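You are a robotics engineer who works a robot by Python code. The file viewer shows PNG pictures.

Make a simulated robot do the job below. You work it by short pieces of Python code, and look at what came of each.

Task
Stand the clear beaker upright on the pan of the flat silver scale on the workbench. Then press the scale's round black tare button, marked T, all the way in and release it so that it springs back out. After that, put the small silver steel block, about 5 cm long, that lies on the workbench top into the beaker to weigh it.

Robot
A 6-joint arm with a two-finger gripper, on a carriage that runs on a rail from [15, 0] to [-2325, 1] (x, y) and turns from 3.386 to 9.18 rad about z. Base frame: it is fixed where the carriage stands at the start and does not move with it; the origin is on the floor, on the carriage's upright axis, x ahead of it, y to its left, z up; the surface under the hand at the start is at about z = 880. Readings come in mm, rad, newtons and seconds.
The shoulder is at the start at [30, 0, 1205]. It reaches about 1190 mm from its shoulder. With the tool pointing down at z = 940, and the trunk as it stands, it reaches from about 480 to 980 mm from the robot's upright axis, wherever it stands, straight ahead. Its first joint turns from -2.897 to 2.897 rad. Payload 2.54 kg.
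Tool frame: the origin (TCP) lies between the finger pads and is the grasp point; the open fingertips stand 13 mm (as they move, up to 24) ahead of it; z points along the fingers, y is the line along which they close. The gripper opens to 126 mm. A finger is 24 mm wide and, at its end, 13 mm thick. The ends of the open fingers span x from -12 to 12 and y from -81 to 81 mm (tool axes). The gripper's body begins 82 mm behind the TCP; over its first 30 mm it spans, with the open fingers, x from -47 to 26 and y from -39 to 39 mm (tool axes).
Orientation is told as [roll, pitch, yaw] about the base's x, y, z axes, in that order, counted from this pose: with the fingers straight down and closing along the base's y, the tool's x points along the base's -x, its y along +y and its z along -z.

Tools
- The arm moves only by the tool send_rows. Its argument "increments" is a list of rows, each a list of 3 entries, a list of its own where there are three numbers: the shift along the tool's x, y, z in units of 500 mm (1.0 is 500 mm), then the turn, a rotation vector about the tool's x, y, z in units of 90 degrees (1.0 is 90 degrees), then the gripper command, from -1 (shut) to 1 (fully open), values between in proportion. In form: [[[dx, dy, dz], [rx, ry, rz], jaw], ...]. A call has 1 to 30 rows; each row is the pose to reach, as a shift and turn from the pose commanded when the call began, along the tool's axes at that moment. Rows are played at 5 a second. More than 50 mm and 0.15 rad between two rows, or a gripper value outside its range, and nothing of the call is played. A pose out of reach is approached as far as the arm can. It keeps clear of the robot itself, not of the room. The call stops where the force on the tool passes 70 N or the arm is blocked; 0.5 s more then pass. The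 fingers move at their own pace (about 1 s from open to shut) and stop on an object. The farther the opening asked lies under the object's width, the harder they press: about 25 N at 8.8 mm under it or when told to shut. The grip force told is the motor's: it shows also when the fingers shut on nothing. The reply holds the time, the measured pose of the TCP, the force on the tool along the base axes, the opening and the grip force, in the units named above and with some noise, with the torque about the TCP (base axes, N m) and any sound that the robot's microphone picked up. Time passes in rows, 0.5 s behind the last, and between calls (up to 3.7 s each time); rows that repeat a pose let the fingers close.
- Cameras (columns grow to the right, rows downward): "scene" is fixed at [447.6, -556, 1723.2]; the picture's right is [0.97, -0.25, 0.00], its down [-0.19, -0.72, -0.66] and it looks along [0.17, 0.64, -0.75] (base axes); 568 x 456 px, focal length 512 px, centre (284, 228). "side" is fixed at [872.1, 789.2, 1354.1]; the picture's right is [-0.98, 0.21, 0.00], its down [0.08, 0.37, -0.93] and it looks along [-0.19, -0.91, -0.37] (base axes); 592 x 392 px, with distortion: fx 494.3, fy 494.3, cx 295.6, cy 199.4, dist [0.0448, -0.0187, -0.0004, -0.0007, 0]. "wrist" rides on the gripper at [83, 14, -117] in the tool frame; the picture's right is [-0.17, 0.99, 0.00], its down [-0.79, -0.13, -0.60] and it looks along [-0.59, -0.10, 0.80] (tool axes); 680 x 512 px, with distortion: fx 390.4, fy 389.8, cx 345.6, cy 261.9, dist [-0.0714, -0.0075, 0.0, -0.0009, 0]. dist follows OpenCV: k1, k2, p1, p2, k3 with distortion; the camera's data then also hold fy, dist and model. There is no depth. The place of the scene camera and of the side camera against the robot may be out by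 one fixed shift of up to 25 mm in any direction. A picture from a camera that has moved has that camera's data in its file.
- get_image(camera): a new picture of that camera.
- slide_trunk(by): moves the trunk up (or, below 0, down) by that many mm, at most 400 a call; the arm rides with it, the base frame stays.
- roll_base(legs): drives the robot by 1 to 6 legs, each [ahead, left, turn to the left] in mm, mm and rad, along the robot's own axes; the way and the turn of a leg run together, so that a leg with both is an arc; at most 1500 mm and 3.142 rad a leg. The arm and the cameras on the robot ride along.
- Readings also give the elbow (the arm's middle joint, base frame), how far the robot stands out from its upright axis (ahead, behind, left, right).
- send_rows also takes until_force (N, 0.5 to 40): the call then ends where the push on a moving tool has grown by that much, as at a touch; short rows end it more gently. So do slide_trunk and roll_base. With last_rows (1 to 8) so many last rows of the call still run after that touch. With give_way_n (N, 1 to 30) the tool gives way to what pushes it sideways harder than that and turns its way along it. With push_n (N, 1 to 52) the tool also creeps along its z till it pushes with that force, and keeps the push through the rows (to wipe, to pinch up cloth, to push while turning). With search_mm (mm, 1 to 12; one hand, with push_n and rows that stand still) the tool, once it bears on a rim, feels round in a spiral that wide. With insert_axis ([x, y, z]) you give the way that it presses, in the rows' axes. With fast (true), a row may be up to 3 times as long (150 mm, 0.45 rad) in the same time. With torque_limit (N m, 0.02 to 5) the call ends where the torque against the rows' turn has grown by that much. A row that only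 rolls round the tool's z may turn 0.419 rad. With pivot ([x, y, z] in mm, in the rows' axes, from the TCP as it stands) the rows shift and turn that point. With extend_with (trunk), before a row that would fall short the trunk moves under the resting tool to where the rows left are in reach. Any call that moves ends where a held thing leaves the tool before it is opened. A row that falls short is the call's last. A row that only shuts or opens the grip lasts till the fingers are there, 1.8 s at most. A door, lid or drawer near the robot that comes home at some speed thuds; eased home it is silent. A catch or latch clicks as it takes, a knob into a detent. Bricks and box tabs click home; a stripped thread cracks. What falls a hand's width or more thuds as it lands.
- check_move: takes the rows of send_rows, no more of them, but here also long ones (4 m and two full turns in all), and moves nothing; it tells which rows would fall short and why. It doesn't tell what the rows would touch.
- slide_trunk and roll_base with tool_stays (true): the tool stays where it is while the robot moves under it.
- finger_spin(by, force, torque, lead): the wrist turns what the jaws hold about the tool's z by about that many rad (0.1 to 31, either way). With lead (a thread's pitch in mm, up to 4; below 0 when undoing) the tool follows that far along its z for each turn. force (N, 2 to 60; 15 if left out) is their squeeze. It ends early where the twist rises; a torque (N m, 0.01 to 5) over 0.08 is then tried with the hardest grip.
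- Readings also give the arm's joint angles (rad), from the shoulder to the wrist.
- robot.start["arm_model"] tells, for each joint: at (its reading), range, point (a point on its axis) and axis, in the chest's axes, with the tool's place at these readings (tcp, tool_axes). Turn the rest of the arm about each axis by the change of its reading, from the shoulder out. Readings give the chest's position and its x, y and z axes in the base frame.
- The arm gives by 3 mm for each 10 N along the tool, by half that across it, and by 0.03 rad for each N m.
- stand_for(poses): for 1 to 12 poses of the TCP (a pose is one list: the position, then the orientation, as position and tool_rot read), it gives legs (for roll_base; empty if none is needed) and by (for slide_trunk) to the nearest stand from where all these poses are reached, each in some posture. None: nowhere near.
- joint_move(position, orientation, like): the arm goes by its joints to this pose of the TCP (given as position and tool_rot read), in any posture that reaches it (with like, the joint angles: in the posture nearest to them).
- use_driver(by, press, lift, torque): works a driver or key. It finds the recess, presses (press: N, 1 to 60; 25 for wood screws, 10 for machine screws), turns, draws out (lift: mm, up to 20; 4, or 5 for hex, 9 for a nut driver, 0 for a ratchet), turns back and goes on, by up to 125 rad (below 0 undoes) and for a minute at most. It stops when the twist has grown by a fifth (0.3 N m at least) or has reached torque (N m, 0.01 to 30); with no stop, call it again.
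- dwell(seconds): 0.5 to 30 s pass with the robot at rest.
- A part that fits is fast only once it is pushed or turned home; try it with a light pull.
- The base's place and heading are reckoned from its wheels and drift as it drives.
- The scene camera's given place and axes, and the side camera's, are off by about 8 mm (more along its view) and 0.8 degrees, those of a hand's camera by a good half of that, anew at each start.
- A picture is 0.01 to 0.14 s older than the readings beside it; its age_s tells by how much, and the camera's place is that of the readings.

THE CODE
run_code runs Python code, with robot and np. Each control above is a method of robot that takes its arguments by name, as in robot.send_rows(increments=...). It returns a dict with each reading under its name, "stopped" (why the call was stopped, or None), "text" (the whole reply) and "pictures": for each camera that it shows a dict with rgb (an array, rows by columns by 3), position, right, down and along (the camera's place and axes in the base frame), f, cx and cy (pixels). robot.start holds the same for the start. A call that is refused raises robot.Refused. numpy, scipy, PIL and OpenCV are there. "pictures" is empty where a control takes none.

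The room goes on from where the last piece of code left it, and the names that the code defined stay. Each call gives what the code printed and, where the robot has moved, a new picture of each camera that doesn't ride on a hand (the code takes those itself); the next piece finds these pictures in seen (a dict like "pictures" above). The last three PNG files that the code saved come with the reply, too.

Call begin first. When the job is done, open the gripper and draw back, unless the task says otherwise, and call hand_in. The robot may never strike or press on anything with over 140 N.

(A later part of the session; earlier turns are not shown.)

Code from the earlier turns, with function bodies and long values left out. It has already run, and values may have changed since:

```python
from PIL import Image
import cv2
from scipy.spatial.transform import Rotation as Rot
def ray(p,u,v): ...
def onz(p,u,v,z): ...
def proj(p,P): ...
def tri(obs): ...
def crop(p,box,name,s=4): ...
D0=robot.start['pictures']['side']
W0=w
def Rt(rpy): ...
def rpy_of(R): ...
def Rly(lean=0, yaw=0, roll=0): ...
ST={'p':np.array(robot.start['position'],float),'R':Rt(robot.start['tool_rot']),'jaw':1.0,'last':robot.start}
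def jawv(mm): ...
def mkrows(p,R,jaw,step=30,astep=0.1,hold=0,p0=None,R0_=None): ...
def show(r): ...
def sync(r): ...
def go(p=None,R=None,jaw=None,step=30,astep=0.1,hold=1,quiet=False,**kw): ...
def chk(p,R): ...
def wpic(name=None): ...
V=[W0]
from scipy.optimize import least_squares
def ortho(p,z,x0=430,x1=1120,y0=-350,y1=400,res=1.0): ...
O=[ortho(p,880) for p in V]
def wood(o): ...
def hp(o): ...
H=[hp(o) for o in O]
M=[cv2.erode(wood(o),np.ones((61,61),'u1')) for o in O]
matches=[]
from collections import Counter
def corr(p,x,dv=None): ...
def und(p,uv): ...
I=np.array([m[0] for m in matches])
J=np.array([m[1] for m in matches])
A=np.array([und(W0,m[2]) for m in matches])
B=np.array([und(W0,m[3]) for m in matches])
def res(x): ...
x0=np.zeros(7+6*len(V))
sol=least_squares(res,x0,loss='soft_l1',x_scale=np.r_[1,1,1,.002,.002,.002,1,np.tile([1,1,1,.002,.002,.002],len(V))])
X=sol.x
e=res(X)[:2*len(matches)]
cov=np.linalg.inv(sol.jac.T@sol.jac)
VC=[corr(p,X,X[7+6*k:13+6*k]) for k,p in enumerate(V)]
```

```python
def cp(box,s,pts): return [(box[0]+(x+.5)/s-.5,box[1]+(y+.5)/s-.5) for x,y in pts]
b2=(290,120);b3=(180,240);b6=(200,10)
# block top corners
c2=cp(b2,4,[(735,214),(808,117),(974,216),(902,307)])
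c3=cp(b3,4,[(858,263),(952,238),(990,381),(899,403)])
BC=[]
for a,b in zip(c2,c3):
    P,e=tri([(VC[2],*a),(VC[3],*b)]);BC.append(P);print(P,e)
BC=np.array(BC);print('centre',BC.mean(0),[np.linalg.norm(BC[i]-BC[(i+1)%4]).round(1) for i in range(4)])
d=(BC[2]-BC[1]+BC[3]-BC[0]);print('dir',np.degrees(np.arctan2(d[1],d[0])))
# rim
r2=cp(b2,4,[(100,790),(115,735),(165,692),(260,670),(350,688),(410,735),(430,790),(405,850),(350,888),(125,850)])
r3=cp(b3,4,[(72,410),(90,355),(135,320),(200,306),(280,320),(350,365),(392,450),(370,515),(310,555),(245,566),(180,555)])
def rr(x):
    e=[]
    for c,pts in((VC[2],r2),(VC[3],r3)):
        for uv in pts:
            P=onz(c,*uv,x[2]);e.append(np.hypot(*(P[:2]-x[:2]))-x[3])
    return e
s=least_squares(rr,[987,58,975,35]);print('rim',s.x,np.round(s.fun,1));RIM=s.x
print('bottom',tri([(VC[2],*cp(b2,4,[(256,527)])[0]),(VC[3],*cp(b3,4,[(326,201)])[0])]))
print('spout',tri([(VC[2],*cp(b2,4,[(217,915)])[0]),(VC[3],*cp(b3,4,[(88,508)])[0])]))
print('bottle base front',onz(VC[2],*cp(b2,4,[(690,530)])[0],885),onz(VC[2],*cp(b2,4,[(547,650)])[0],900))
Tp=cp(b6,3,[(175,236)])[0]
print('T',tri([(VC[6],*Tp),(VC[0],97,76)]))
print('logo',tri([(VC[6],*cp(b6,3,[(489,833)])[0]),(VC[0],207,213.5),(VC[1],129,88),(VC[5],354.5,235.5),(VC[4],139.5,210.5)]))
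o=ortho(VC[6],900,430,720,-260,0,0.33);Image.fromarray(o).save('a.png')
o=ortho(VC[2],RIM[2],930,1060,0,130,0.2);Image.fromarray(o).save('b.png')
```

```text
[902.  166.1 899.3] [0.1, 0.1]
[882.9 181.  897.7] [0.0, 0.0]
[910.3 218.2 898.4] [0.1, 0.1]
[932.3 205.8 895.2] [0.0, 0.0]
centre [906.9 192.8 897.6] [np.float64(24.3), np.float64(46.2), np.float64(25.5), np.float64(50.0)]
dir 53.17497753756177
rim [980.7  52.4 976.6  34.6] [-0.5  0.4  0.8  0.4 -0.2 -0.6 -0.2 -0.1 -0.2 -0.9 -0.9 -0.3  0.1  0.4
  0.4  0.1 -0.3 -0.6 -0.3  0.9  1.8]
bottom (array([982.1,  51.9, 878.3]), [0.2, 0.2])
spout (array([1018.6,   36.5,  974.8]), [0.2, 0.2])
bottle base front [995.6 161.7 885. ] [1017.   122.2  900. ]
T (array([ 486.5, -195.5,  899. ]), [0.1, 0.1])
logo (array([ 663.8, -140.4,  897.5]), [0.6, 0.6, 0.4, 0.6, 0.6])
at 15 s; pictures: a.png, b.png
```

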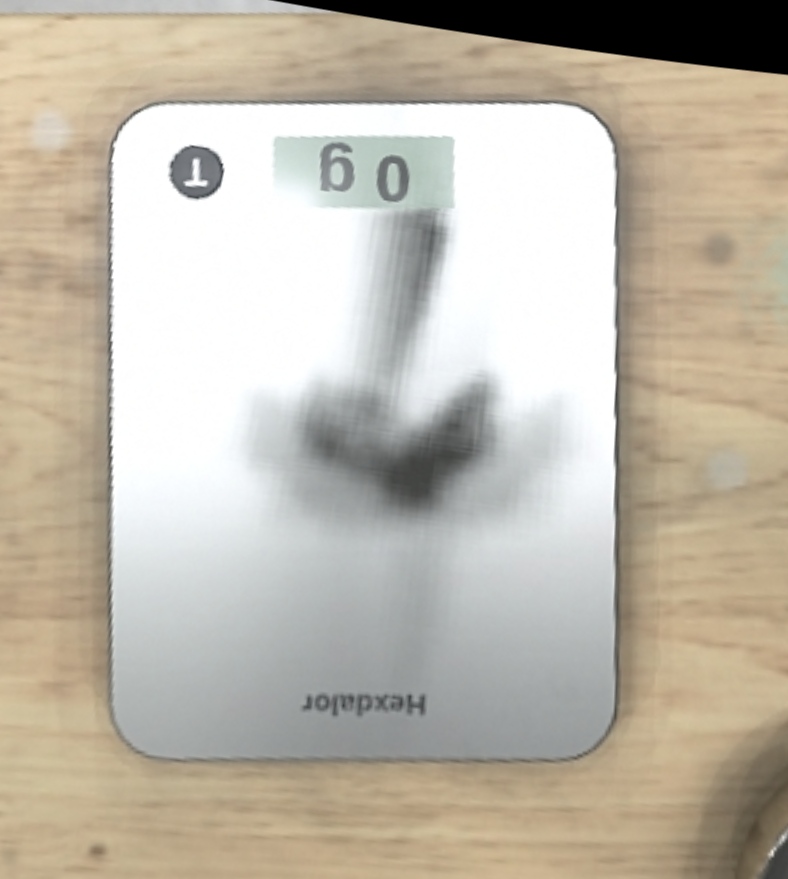

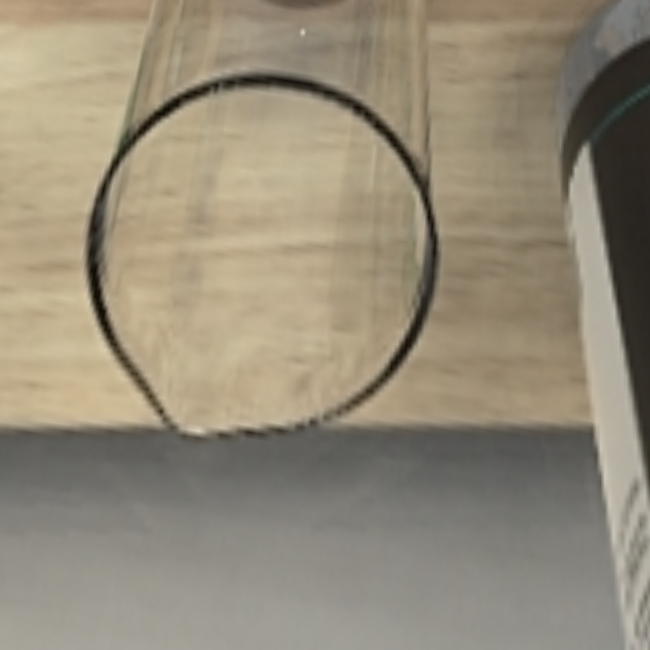

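```python
go([650,50,1130],Rly(0,30),hold=0)
go([700,300,1100],Rly(0,70),jaw=jawv(25),hold=4)
G1=robot.get_image(camera='side')['pictures']['side'];G1['tcp']=np.array(ST['last']['position']);G1['Rtool']=Rt(ST['last']['tool_rot'])
uv=proj(G1,G1['tcp'])[0];print(uv)
bx=(int(uv[0])-70,int(uv[1])-130,int(uv[0])+70,int(uv[1])+45);print(bx)
crop(G1,bx,'a.png',6)
GW=wpic('b.png')
```

```text
t 17.3 pos [651.3, 50.4, 1129.6] rot [-0.23, 0.29, 29.85] F [0.8, 0.4, 0.2] T [0.01, -0.03, 0.01] gap 124.7 grip 0.0 stop None
    ["joints allow a turn about the tool's z of: [3.316, -2.443]"]
t 19.9 pos [700.3, 301.4, 1099.1] rot [0.11, 0.06, 70.07] F [0.3, 1.6, 0.9] T [-0.01, 0.03, -0.03] gap 24.0 grip 0.0 stop None
    ['mean force: [0.29, 0.34, 0.18]', "joints allow a turn about the tool's z of: [3.665, -2.094]"]
[354.4 238.2]
(284, 108, 424, 283)
at 20 s; pictures: scene, side, a.png, b.png
```

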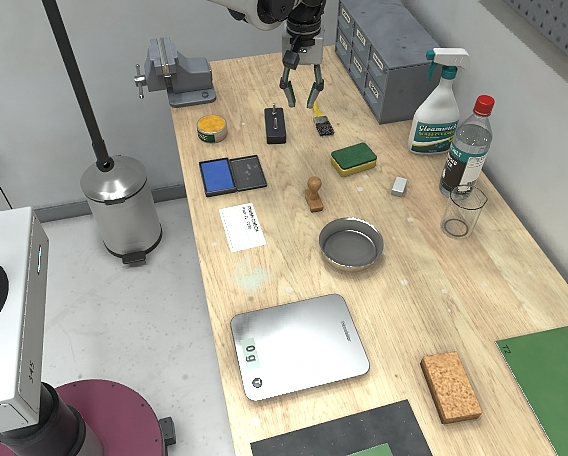

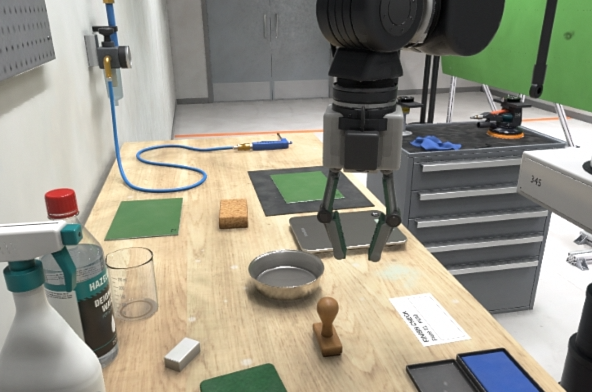

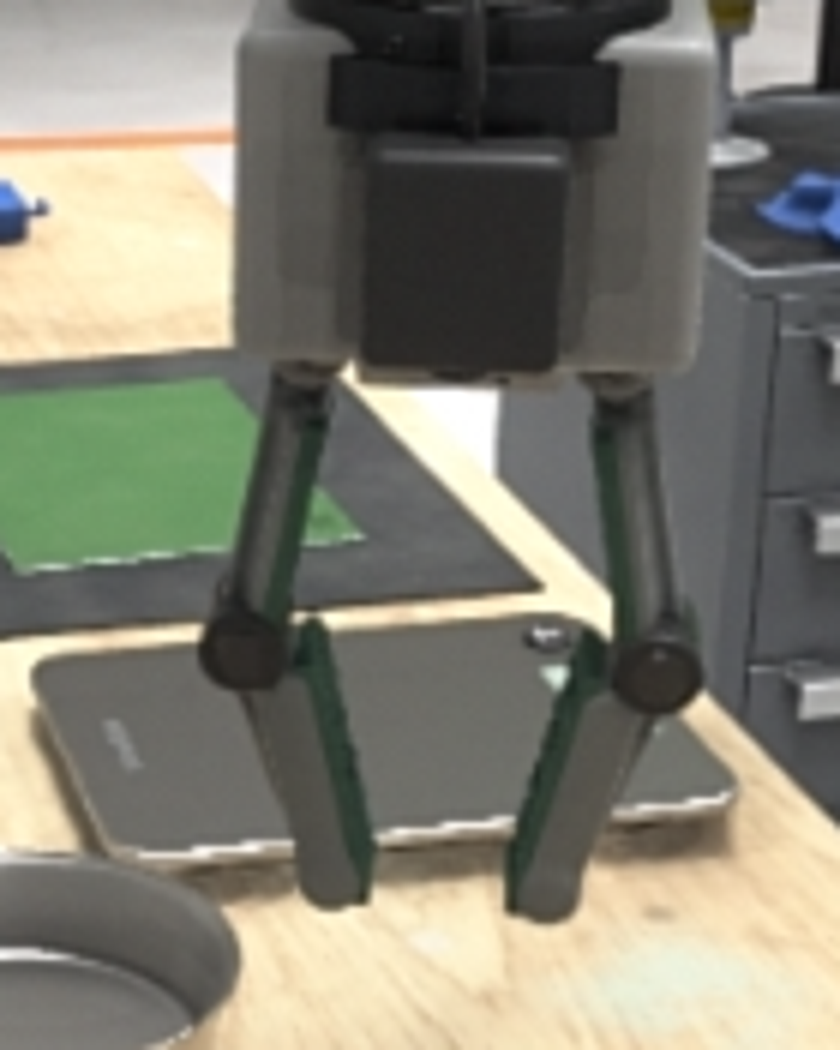

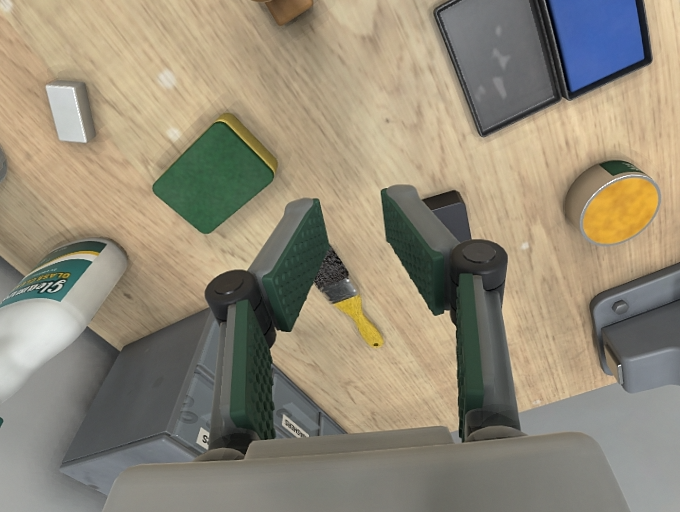

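```python
go([780,80,1130],Rly(0,12),jaw=jawv(98),hold=1)
r=robot.slide_trunk(by=-60,tool_stays=True);show(r);sync(r);print(r['trunk travel left (down, up)'],r['chest position'])
BK=np.array([980.8,52.3])
for z in (1060,1020,965,950): chk([*BK,z],Rly(0,12))
chk([588,-140,975],Rly(0,12));chk([588,-140,1060],Rly(0,12));chk([486,-195,920],Rly(0,0))
```

```text
t 22.9 pos [780.6, 81.6, 1130.0] rot [0.11, -0.06, 11.97] F [0.3, 0.2, -0.2] T [0.02, -0.01, 0.0] gap 96.8 grip 0.1 stop None
    ["joints allow a turn about the tool's z of: [2.967, -2.793]"]
t 24.5 pos [780.5, 82.0, 1132.4] rot [0.11, -0.06, 11.97] F [-0.4, 0.4, 0.4] T [0.0, 0.02, 0.0] gap 96.8 grip 0.0 stop None
[-365.0, 125.0] [-1.1, -0.7, 1144.9]
would fall short: row 2 (row 2: the arm is stretched; short by 10.0 mm and 0.0 rad; the last pose is in reach with the trunk moved by 50.0 mm; with extend_with the robot looks for a place from which the rows are in reach)
would fall short: row 2 (row 2: joint 2 at its end (1 is at the shoulder); short by 3.0 mm and 0.0 rad; another posture of the arm reaches the last pose; with extend_with the robot looks for a place from which the rows are in reach)
every row is in reach
every row is in reach
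every row is in reach
every row is in reach
every row is in reach
at 24 s; pictures: scene, side
```

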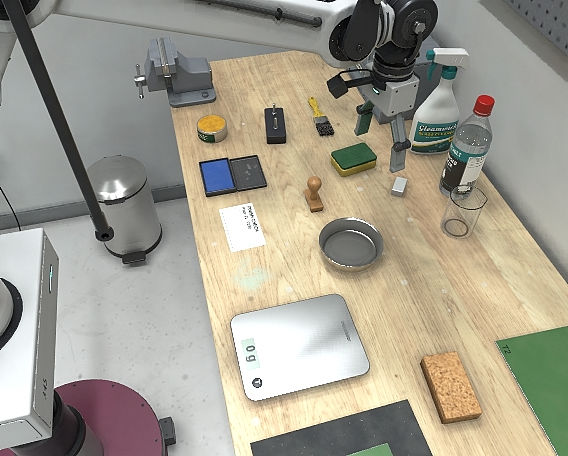

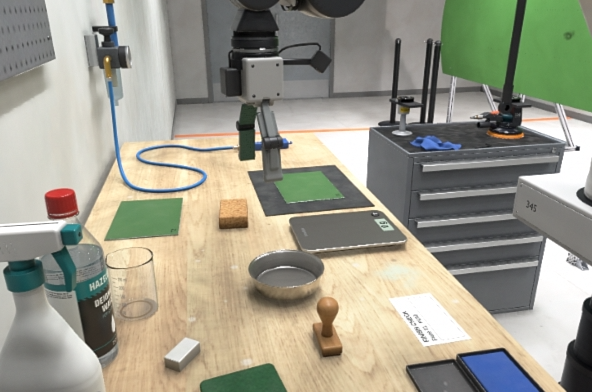

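```python
RB=Rly(8,12)
def tcp_for(P,R,ahead): return np.array(P,float)-R[:,2]*ahead
g=tcp_for([*BK,945],RB,12);print(g)
for z in (1040,1010,g[2]): chk([g[0],g[1],z],RB)
go([900,45,1060],RB,hold=0)
go([g[0],g[1],1020],RB,step=20,hold=3)
p=corr(wpic('a.png'),X)
def circ(c,r,z,n=72): 
    a=np.linspace(0,2*np.pi,n);return np.c_[c[0]+r*np.cos(a),c[1]+r*np.sin(a),np.full(n,z)]
def over(p,curves,name,box=None,s=2):
    im=Image.fromarray(p['rgb']);box=box or (0,0,im.width,im.height)
    im=np.array(im.crop(box).resize((int((box[2]-box[0])*s),int((box[3]-box[1])*s)),Image.BICUBIC))
    for c in curves:
        for u,v in proj(p,c): cv2.circle(im,(int(round((u+.5-box[0])*s-.5)),int(round((v+.5-box[1])*s-.5))),1,(255,0,0),-1)
    Image.fromarray(im).save(name)
over(p,[circ(BK,34.6,976),circ(BK,34.6,881)],'a.png')
```

```text
[979.2  52.  956.9]
every row is in reach
every row is in reach
every row is in reach
t 26.1 pos [900.3, 45.6, 1059.9] rot [-0.06, -7.96, 12.15] F [0.3, -0.3, -0.6] T [-0.03, 0.03, -0.02] gap 96.8 grip 0.1 stop None
    ["joints allow a turn about the tool's z of: [3.142, -2.793]"]
t 27.8 pos [978.7, 53.2, 1018.4] rot [-0.06, -7.96, 12.15] F [0.5, 0.2, -0.2] T [0.0, 0.02, 0.02] gap 96.8 grip 0.1 stop None
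    ['mean force: [0.86, 0.1, 0.02]', "joints allow a turn about the tool's z of: [3.142, -2.793]"]
at 28 s; pictures: scene, side, a.png
```

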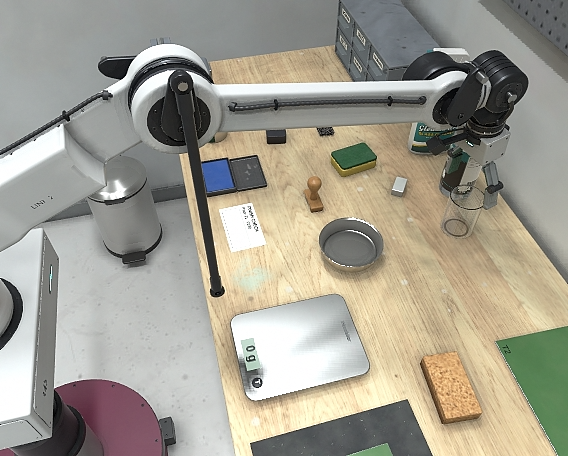

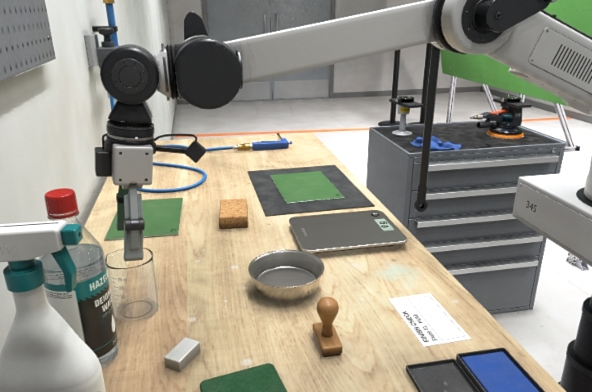

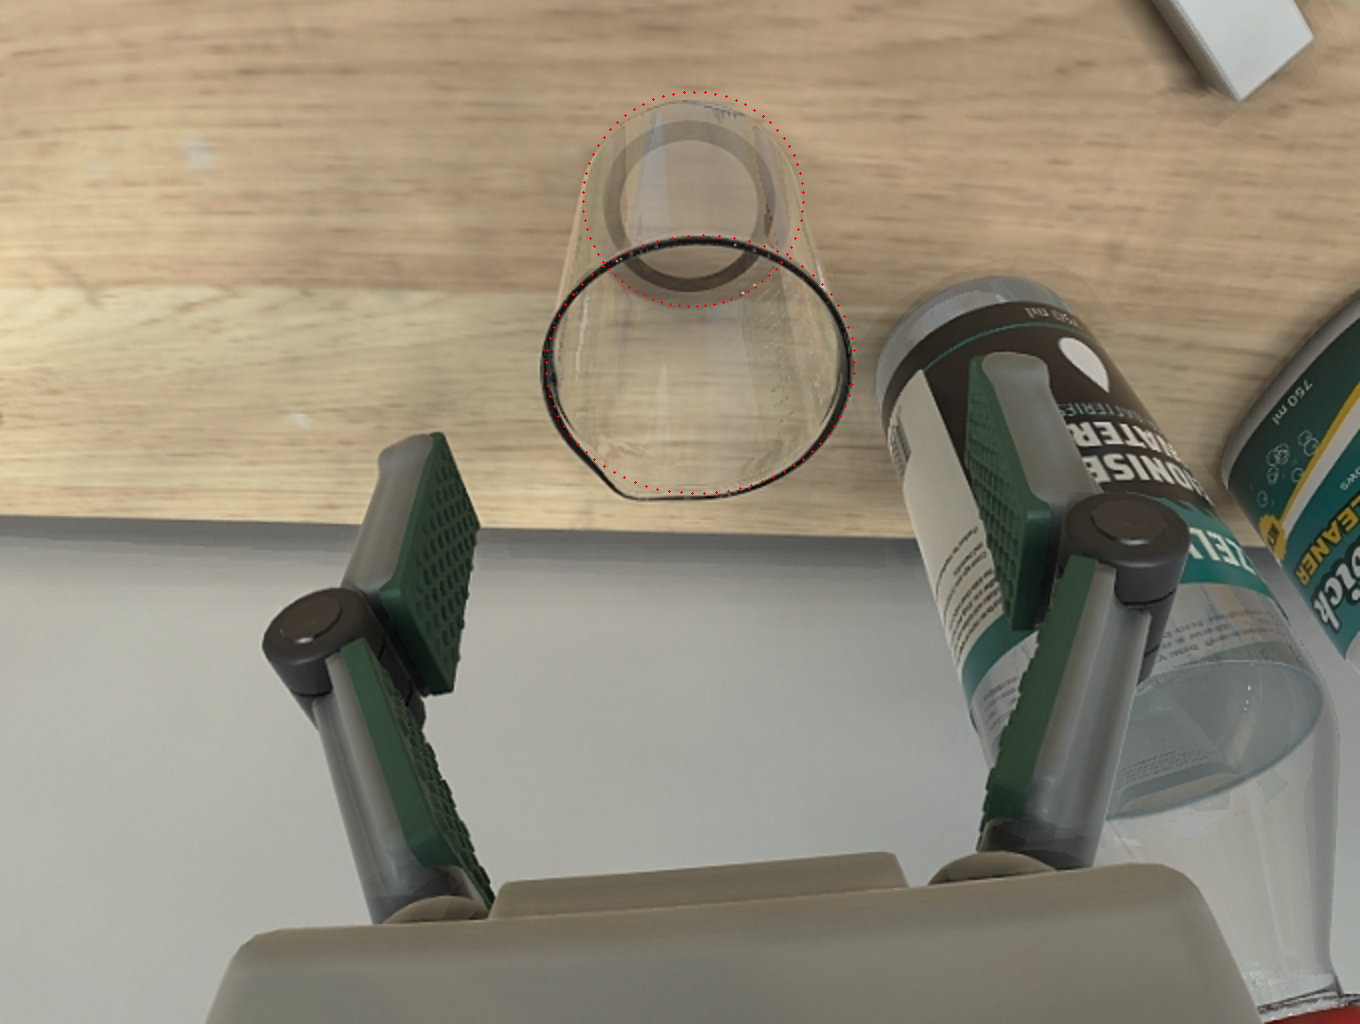

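```python
print('rod end',tri([(seen['scene'],217,293),(seen['side'],420,208)]),ST['last']['elbow'])
g=tcp_for([981.5,52.0,945],RB,12)
go(g,RB,step=10,hold=2,until_force=6)
p=corr(wpic('a.png'),X)
```

```text
rod end (array([457.3, -31.2, 977.1]), [4.9, 4.9]) [440.1, 20.5, 1320.9]
t 30.9 pos [981.2, 52.5, 955.2] rot [-0.06, -7.96, 12.15] F [-0.9, 0.6, -0.4] T [-0.03, -0.01, 0.0] gap 96.8 grip 0.0 stop None
    ['mean force: [-0.22, 0.02, -0.54]', "joints allow a turn about the tool's z of: [3.142, -2.793]"]
at 31 s; pictures: scene, side, a.png
```

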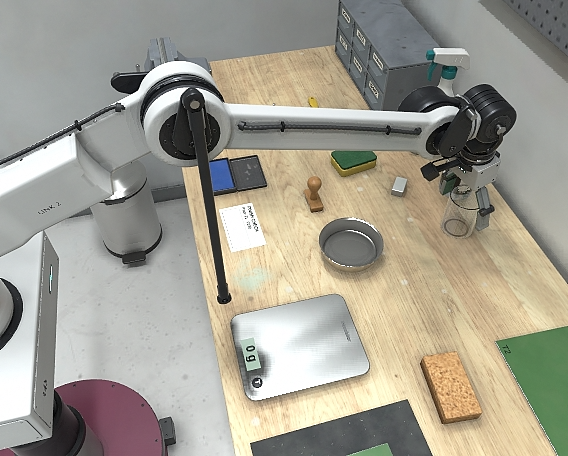

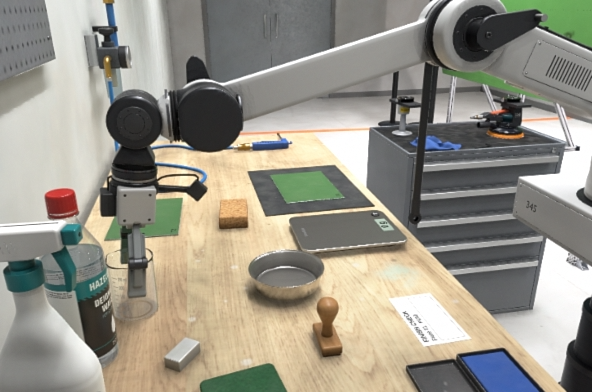

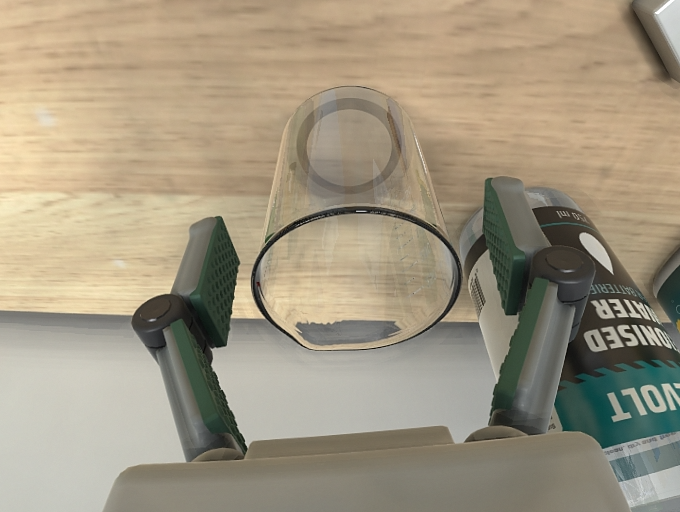

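```python
def grip(mm,n=3,**kw):
    r=robot.send_rows(increments=[[[0,0,0],[0,0,0],jawv(mm)]]*n,**kw);ST['jaw']=jawv(mm);ST['last']=r;show(r);return r
grip(78);grip(72);grip(68);grip(64)
p=corr(wpic('a.png'),X)
```

```text
t 31.9 pos [981.2, 52.6, 955.1] rot [-0.06, -7.96, 12.15] F [-1.0, -0.6, -0.4] T [0.03, -0.02, -0.03] gap 76.7 grip 0.1 stop None
    ['mean force: [-0.23, 0.25, -0.07]', "joints allow a turn about the tool's z of: [3.142, -2.793]"]
t 32.9 pos [981.2, 52.6, 955.1] rot [-0.06, -7.96, 12.15] F [-0.5, 0.7, 0.0] T [0.01, 0.01, -0.03] gap 70.8 grip 0.1 stop None
    ['mean force: [0.05, -0.11, -0.25]', "joints allow a turn about the tool's z of: [3.142, -2.793]"]
t 33.9 pos [981.2, 52.5, 955.2] rot [-0.06, -7.96, 12.15] F [-0.4, 0.5, 0.2] T [0.02, -0.03, -0.02] gap 67.1 grip 1.3 stop None
    ['mean force: [0.15, -0.34, -0.02]', "joints allow a turn about the tool's z of: [3.142, -2.793]"]
t 35.3 pos [981.2, 52.5, 955.2] rot [-0.06, -7.96, 12.15] F [0.2, 0.0, -0.2] T [-0.03, -0.01, 0.01] gap 67.1 grip 11.7 stop None
    ['mean force: [-0.02, -0.32, -0.05]', "joints allow a turn about the tool's z of: [3.142, -2.793]"]
at 35 s; pictures: scene, side, a.png
```

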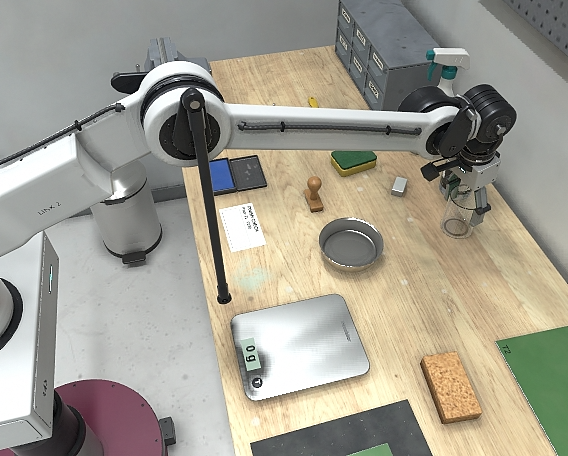

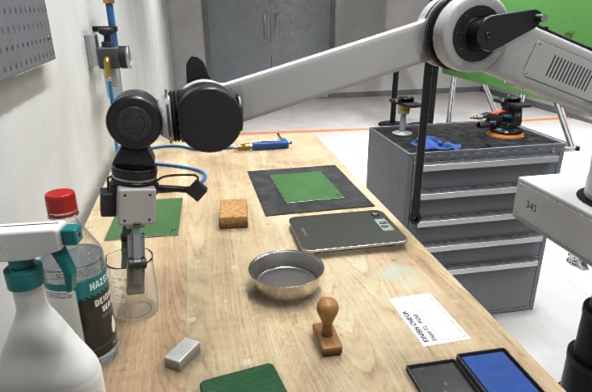

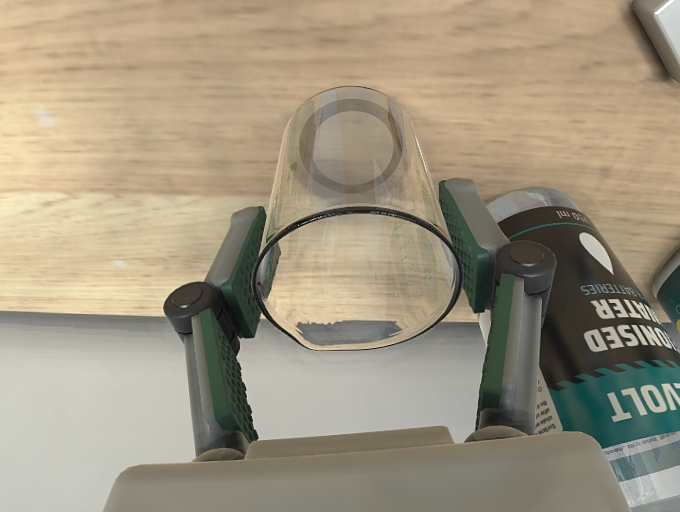

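```python
grip(62.5)
PG=np.array(ST['last']['position']);Pin=wpic()
go(ST['p']+[0,0,25],step=8,hold=3)
go([950,30,1040],step=15,hold=3)
p=corr(wpic('a.png'),X)
```

```text
t 36.1 pos [981.2, 52.5, 955.2] rot [-0.06, -7.96, 12.15] F [0.5, -0.1, 0.2] T [0.01, -0.01, 0.02] gap 67.1 grip 14.6 stop None
    ['mean force: [0.02, -0.04, 0.19]', "joints allow a turn about the tool's z of: [3.142, -2.793]"]
t 37.6 pos [980.6, 51.3, 980.9] rot [-0.06, -7.96, 12.15] F [-0.2, -0.7, -0.5] T [0.02, -0.03, 0.02] gap 67.1 grip 14.6 stop None
    ['mean force: [-0.08, 0.01, -0.81]', "joints allow a turn about the tool's z of: [3.142, -2.793]"]
t 39.3 pos [948.5, 29.7, 1037.9] rot [-0.06, -7.96, 12.15] F [0.1, -1.0, -2.5] T [0.0, -0.01, 0.02] gap 67.1 grip 14.4 stop None
    ['mean force: [-0.04, -0.1, -0.53]', "joints allow a turn about the tool's z of: [3.142, -2.793]"]
at 39 s; pictures: scene, side, a.png
```

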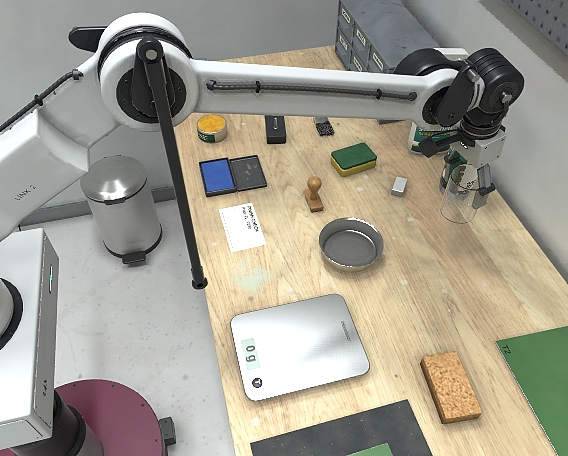

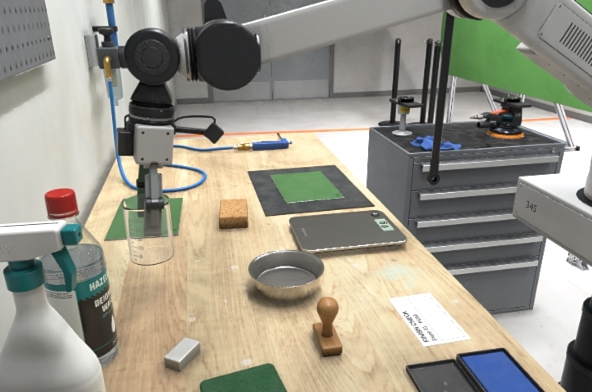

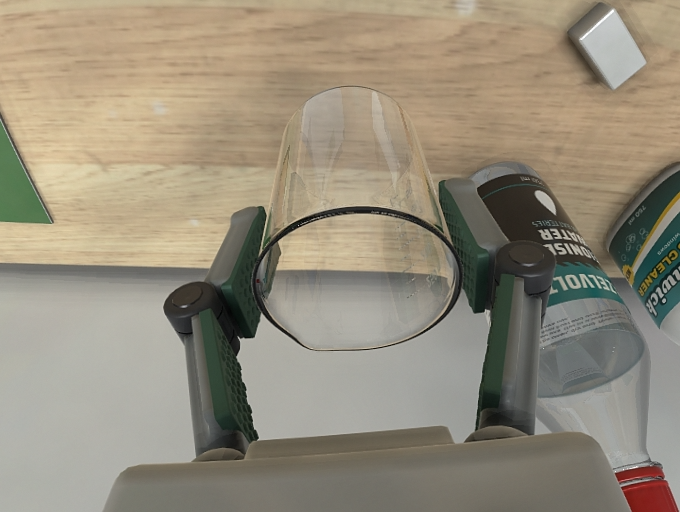

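```python
go([800,-80,1060],step=25,hold=0)
go([590,-139.5,1040],step=22,hold=1)
go([590,-139.5,990],step=12,hold=4)
p=corr(wpic('a.png'),X)
```

```text
t 41.5 pos [801.6, -80.3, 1058.9] rot [-0.06, -8.08, 12.15] F [0.7, 0.1, -0.3] T [0.02, 0.02, 0.03] gap 67.1 grip 15.2 stop None
    ["joints allow a turn about the tool's z of: [3.316, -2.618]"]
t 44.1 pos [591.0, -141.3, 1038.3] rot [-0.06, -8.08, 12.15] F [-0.7, -0.2, -1.2] T [0.0, 0.01, -0.04] gap 67.1 grip 15.0 stop None
    ["joints allow a turn about the tool's z of: [3.491, -2.443]"]
t 45.9 pos [588.1, -140.0, 990.4] rot [-0.06, -7.96, 12.15] F [-0.3, 0.6, -1.0] T [-0.01, 0.0, 0.0] gap 67.1 grip 13.9 stop None
    ['mean force: [-0.25, -0.14, -1.11]', "joints allow a turn about the tool's z of: [3.491, -2.443]"]
at 46 s; pictures: scene, side, a.png
```

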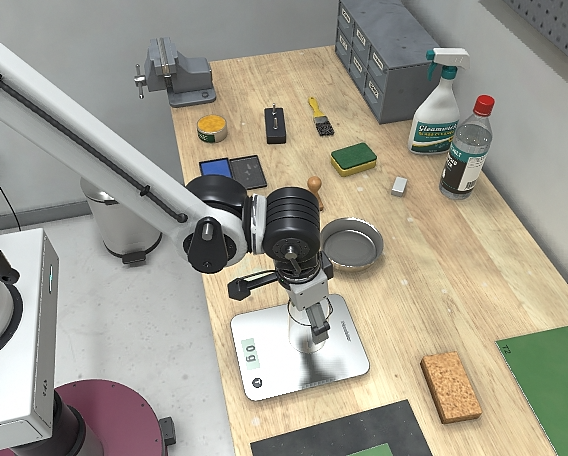

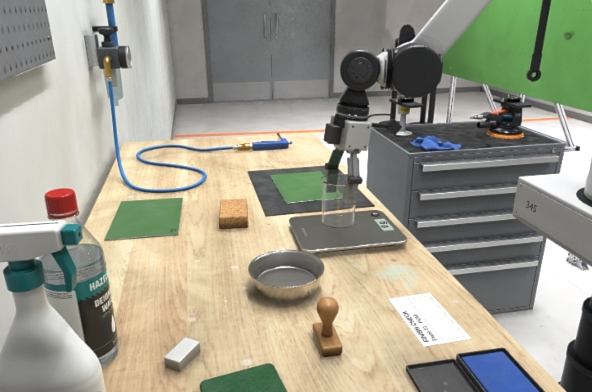

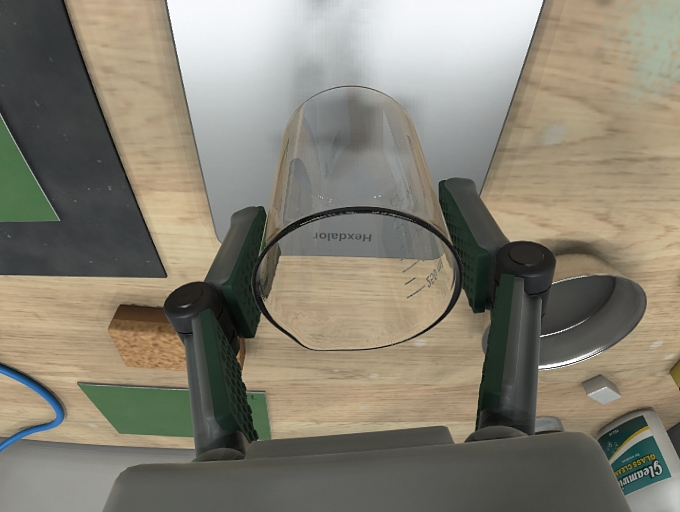

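```python
go([590,-139.5,978],step=4,hold=1,until_force=2.5)
r=go([590,-139.5,966],step=0.7,hold=0,until_force=2.0)
show(robot.dwell(seconds=0.6))
p=corr(wpic('a.png'),X)
```

```text
t 47.0 pos [590.0, -140.9, 978.0] rot [-0.06, -7.96, 12.15] F [0.1, -0.5, -0.9] T [0.0, 0.04, 0.0] gap 67.1 grip 14.4 stop None
    ["joints allow a turn about the tool's z of: [3.491, -2.443]"]
t 49.7 pos [588.9, -138.8, 975.2] rot [-0.06, -7.96, 12.15] F [-0.5, 0.6, -0.1] T [0.01, 0.0, -0.01] gap 67.1 grip 14.4 stop stopped in row 11: the force on the tool changed by as much as was asked; the commanded pose now lies on the row's line, as far along as the tool got
    ["joints allow a turn about the tool's z of: [3.491, -2.443]", "stopped in row 11: the force on the tool changed by as much as was asked; the commanded pose now lies on the row's line, as far along as the tool got"]
t 50.3 pos [589.0, -138.7, 975.2] rot [-0.06, -7.96, 12.15] F [0.3, -0.2, 0.0] T [0.0, 0.01, 0.02] gap 67.1 grip 15.1 stop None
    ['mean force: [-0.02, -0.09, 0.39]']
at 50 s; pictures: scene, side, a.png
```

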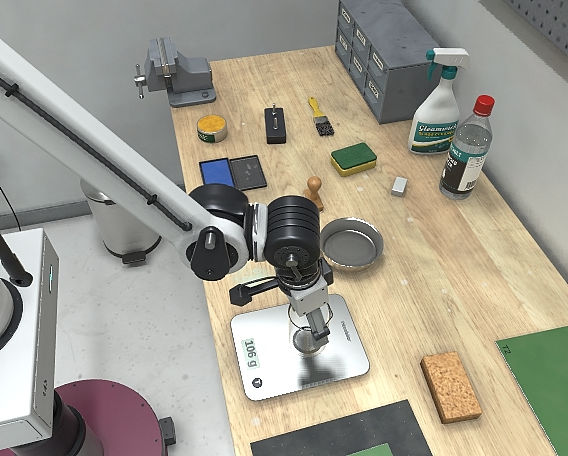

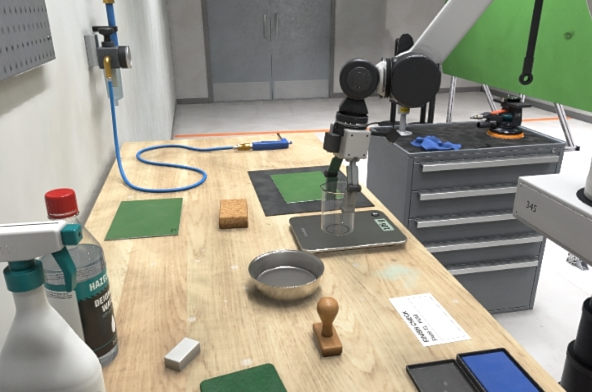

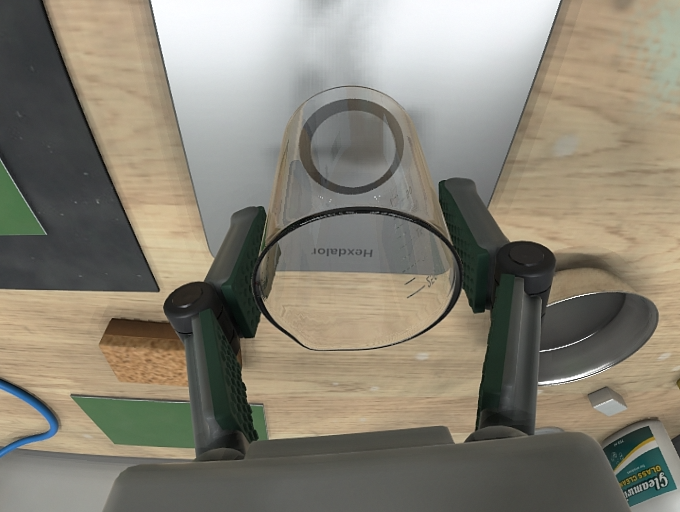

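```python
grip(71);grip(98,n=4)
go(ST['p']+[0,0,75],step=12,hold=1)
go([520,-190,1040],Rly(-10,0),step=20,hold=3)
B1=corr(wpic('a.png'),X)
crop(seen['scene'],(220,280,380,410),'b.png',5)
```

```text
t 51.2 pos [589.0, -138.7, 975.2] rot [-0.06, -7.96, 12.15] F [-0.4, 0.6, 0.1] T [-0.02, 0.04, -0.02] gap 69.1 grip 0.1 stop None
    ['mean force: [0.08, 0.02, 0.05]', "joints allow a turn about the tool's z of: [3.491, -2.443]"]
t 52.3 pos [589.0, -138.7, 975.2] rot [-0.06, -7.96, 12.15] F [-0.3, 0.2, 0.1] T [-0.05, 0.0, -0.02] gap 96.4 grip 0.0 stop None
    ['mean force: [0.32, 0.11, -0.14]', "joints allow a turn about the tool's z of: [3.491, -2.443]"]
t 54.2 pos [589.6, -139.9, 1049.0] rot [-0.06, -7.96, 12.15] F [-0.2, -0.1, 0.0] T [0.01, 0.02, -0.01] gap 96.4 grip 0.0 stop None
    ["joints allow a turn about the tool's z of: [3.491, -2.443]"]
t 55.9 pos [519.3, -191.8, 1038.0] rot [-0.11, 9.97, -0.06] F [-0.7, 0.2, -0.2] T [-0.03, -0.02, -0.02] gap 96.4 grip 0.0 stop None
    ['mean force: [-0.47, -0.81, 0.04]', "joints allow a turn about the tool's z of: [3.316, -2.618]"]
at 56 s; pictures: scene, side, a.png, b.png
```

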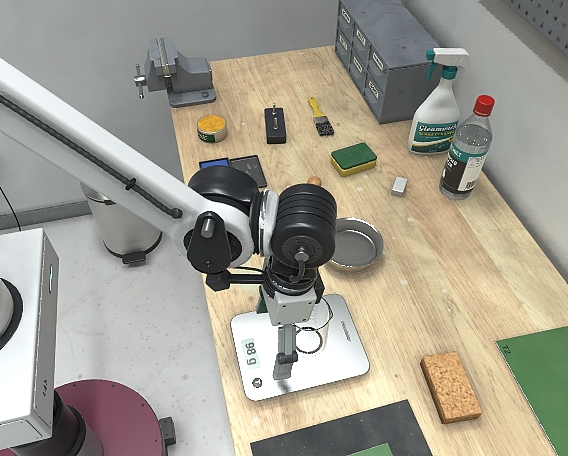

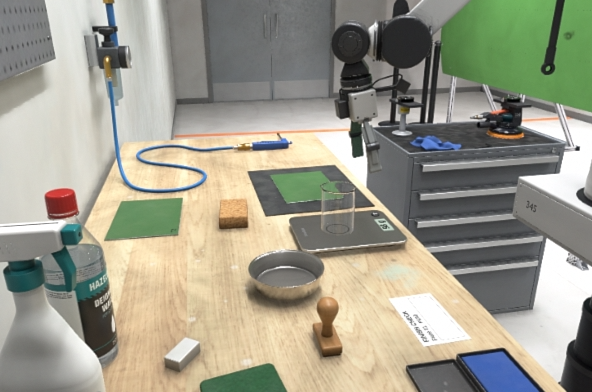

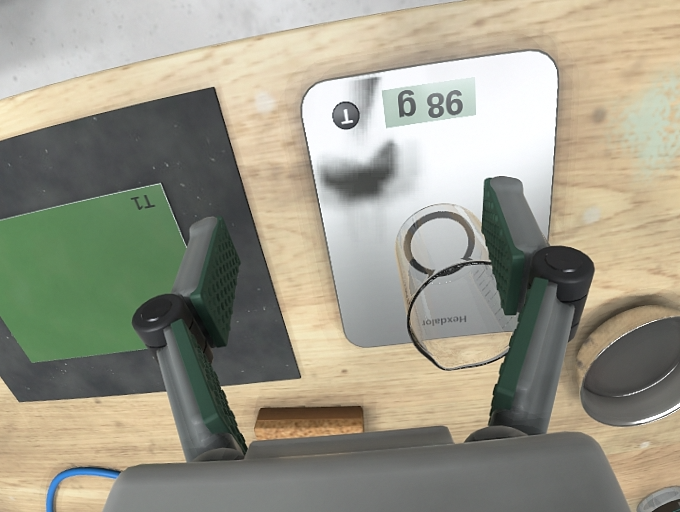

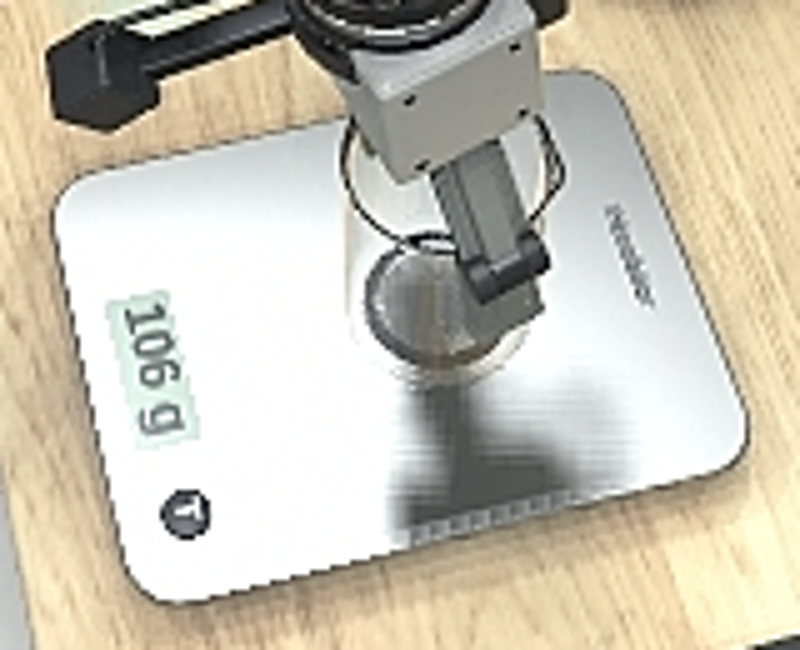

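```python
go([487,-195.5,1030],Rly(0,0),jaw=-1.0,step=15,hold=5)
go([487,-195.5,955],step=15,hold=3)
B2=corr(wpic('a.png'),X)
uv=proj(B2,[486.5,-195.5,901])[0];print(uv)
bxB2=(int(uv[0])-70,int(uv[1])-45,int(uv[0])+70,int(uv[1])+135);print(bxB2)
crop(B2,bxB2,'b.png',6)
crop(B1,(320,90,372,142),'c.png',12)
```

```text
t 57.6 pos [486.5, -198.7, 1031.4] rot [-0.29, 0.06, -0.06] F [-0.7, -0.3, 0.5] T [-0.02, -0.02, -0.02] gap 0.0 grip 18.7 stop None
    ['mean force: [0.07, -0.14, -0.09]', "joints allow a turn about the tool's z of: [3.316, -2.618]"]
t 59.3 pos [486.7, -197.3, 955.9] rot [-0.29, 0.06, -0.06] F [0.3, 0.4, 0.9] T [0.0, 0.01, 0.0] gap 0.0 grip 19.5 stop None
    ['mean force: [-0.04, 0.08, -0.66]', "joints allow a turn about the tool's z of: [3.316, -2.618]"]
[353.9 185.1]
(283, 140, 423, 320)
at 59 s; pictures: scene, side, a.png, b.png, c.png
```

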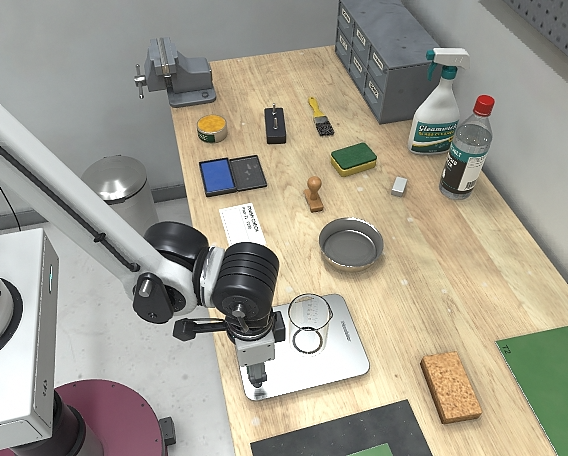

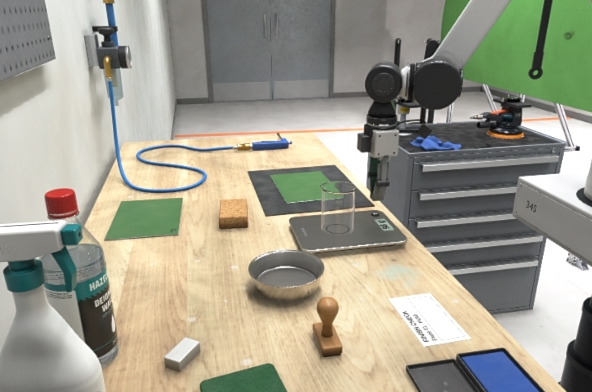

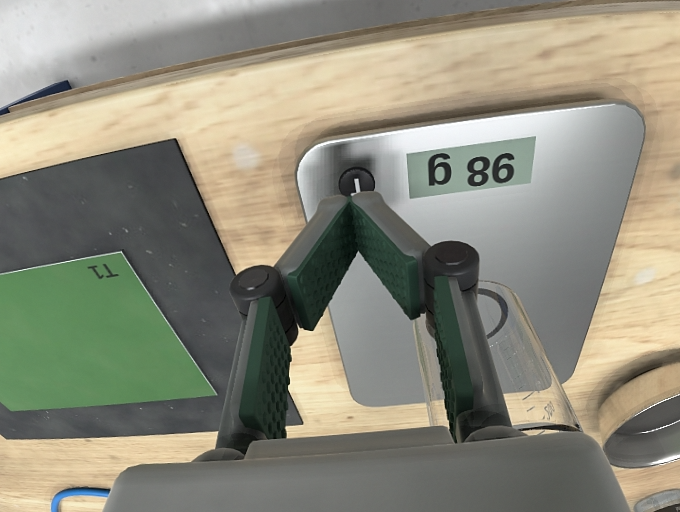

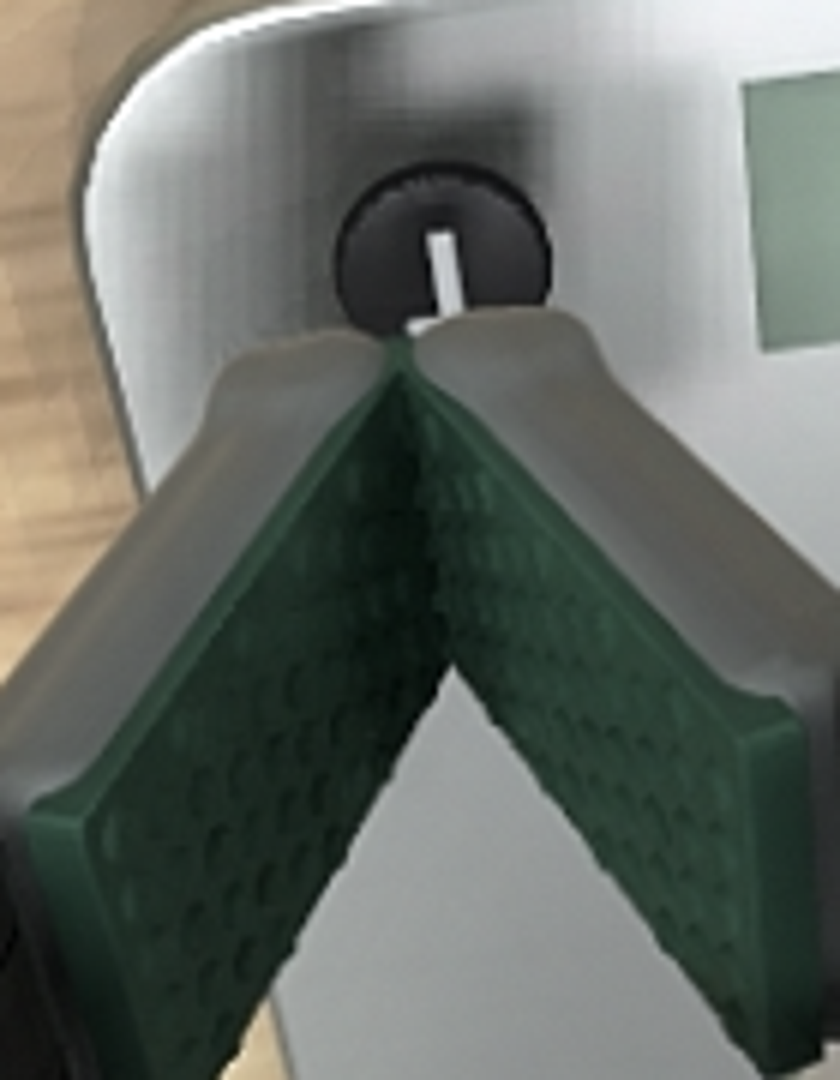

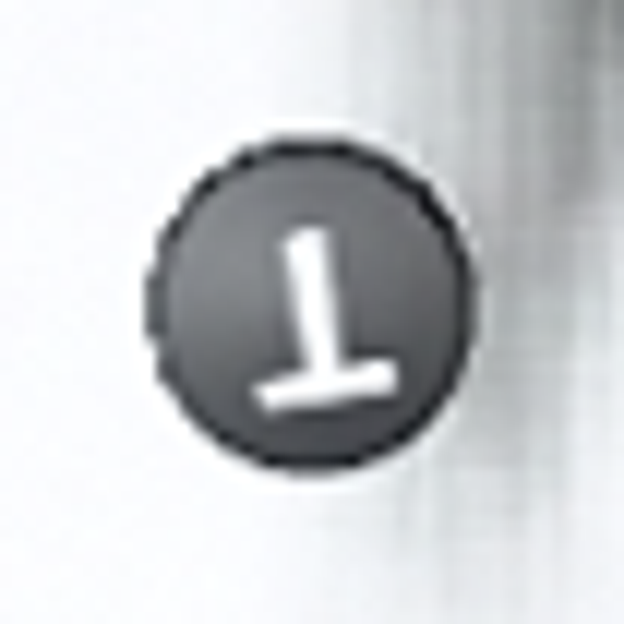

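```python
def intool(p,u,v,xpl=12):
    o,r=ray(p,u,v);o=p['Rtool'].T@(o-p['tcp']);r=p['Rtool'].T@r
    return o+r*(xpl-o[0])/r[0]
for pt in [(210,400),(240,352),(330,330),(398,340),(470,310),(560,310),(590,330),(610,375),(398,370)]:
    uv=cp(bxB2,6,[pt])[0];print(pt,intool(B2,*uv,12),intool(B2,*uv,10))
print('far inner',intool(B2,*cp(bxB2,6,[(452,662)])[0],-12))
print('stem end',tri([(B2,*cp(bxB2,6,[(440,232)])[0]),(B1,*cp((320,90),12,[(304,230)])[0])]))
for z in (899,901,903):
    print(z,onz(B1,*cp((320,90),12,[(311,304)])[0],z),onz(B2,*cp(bxB2,6,[(443,258)])[0],z),onz(VC[6],*Tp,z))
print('display corner',tri([(B2,*cp(bxB2,6,[(742,86)])[0]),(B1,382.5,90),(VC[6],*cp(b6,3,[(267,169)])[0])]))
crop(seen['side'],(340,140,420,250),'a.png',9)
crop(D0,(355,200,395,235),'b.png',20)
```

```text
(210, 400) [ 12.  -11.3  16.9] [ 10.  -11.9  20.5]
(240, 352) [12.  -9.6 23. ] [ 10.  -10.1  26.8]
(330, 330) [12.  -3.4 24.3] [10.  -3.8 28.2]
(398, 340) [12.   1.2 21.5] [10.   0.9 25.3]
(470, 310) [12.   6.1 24.3] [10.   6.  28.2]
(560, 310) [12.  12.1 22.5] [10.  12.1 26.4]
(590, 330) [12.  13.9 19.2] [10.  14.  22.9]
(610, 375) [12.  14.7 12.9] [10.  14.8 16.5]
(398, 370) [12.   1.2 17.4] [10.   0.9 21.1]
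far inner [-12.    1.4  17.6]
stem end (array([ 483.1, -194.6,  901. ]), [0.5, 0.5])
899 [ 487.2 -195.4  899. ] [ 486.3 -194.2  899. ] [ 486.4 -195.5  899. ]
901 [ 487.  -195.3  901. ] [ 485.4 -194.1  901. ] [ 486.6 -195.   901. ]
903 [ 486.7 -195.2  903. ] [ 484.4 -194.   903. ] [ 486.7 -194.5  903. ]
display corner (array([ 475.1, -169.3,  899.5]), [0.2, 0.3, 0.2])
at 59 s; pictures: a.png, b.png
```

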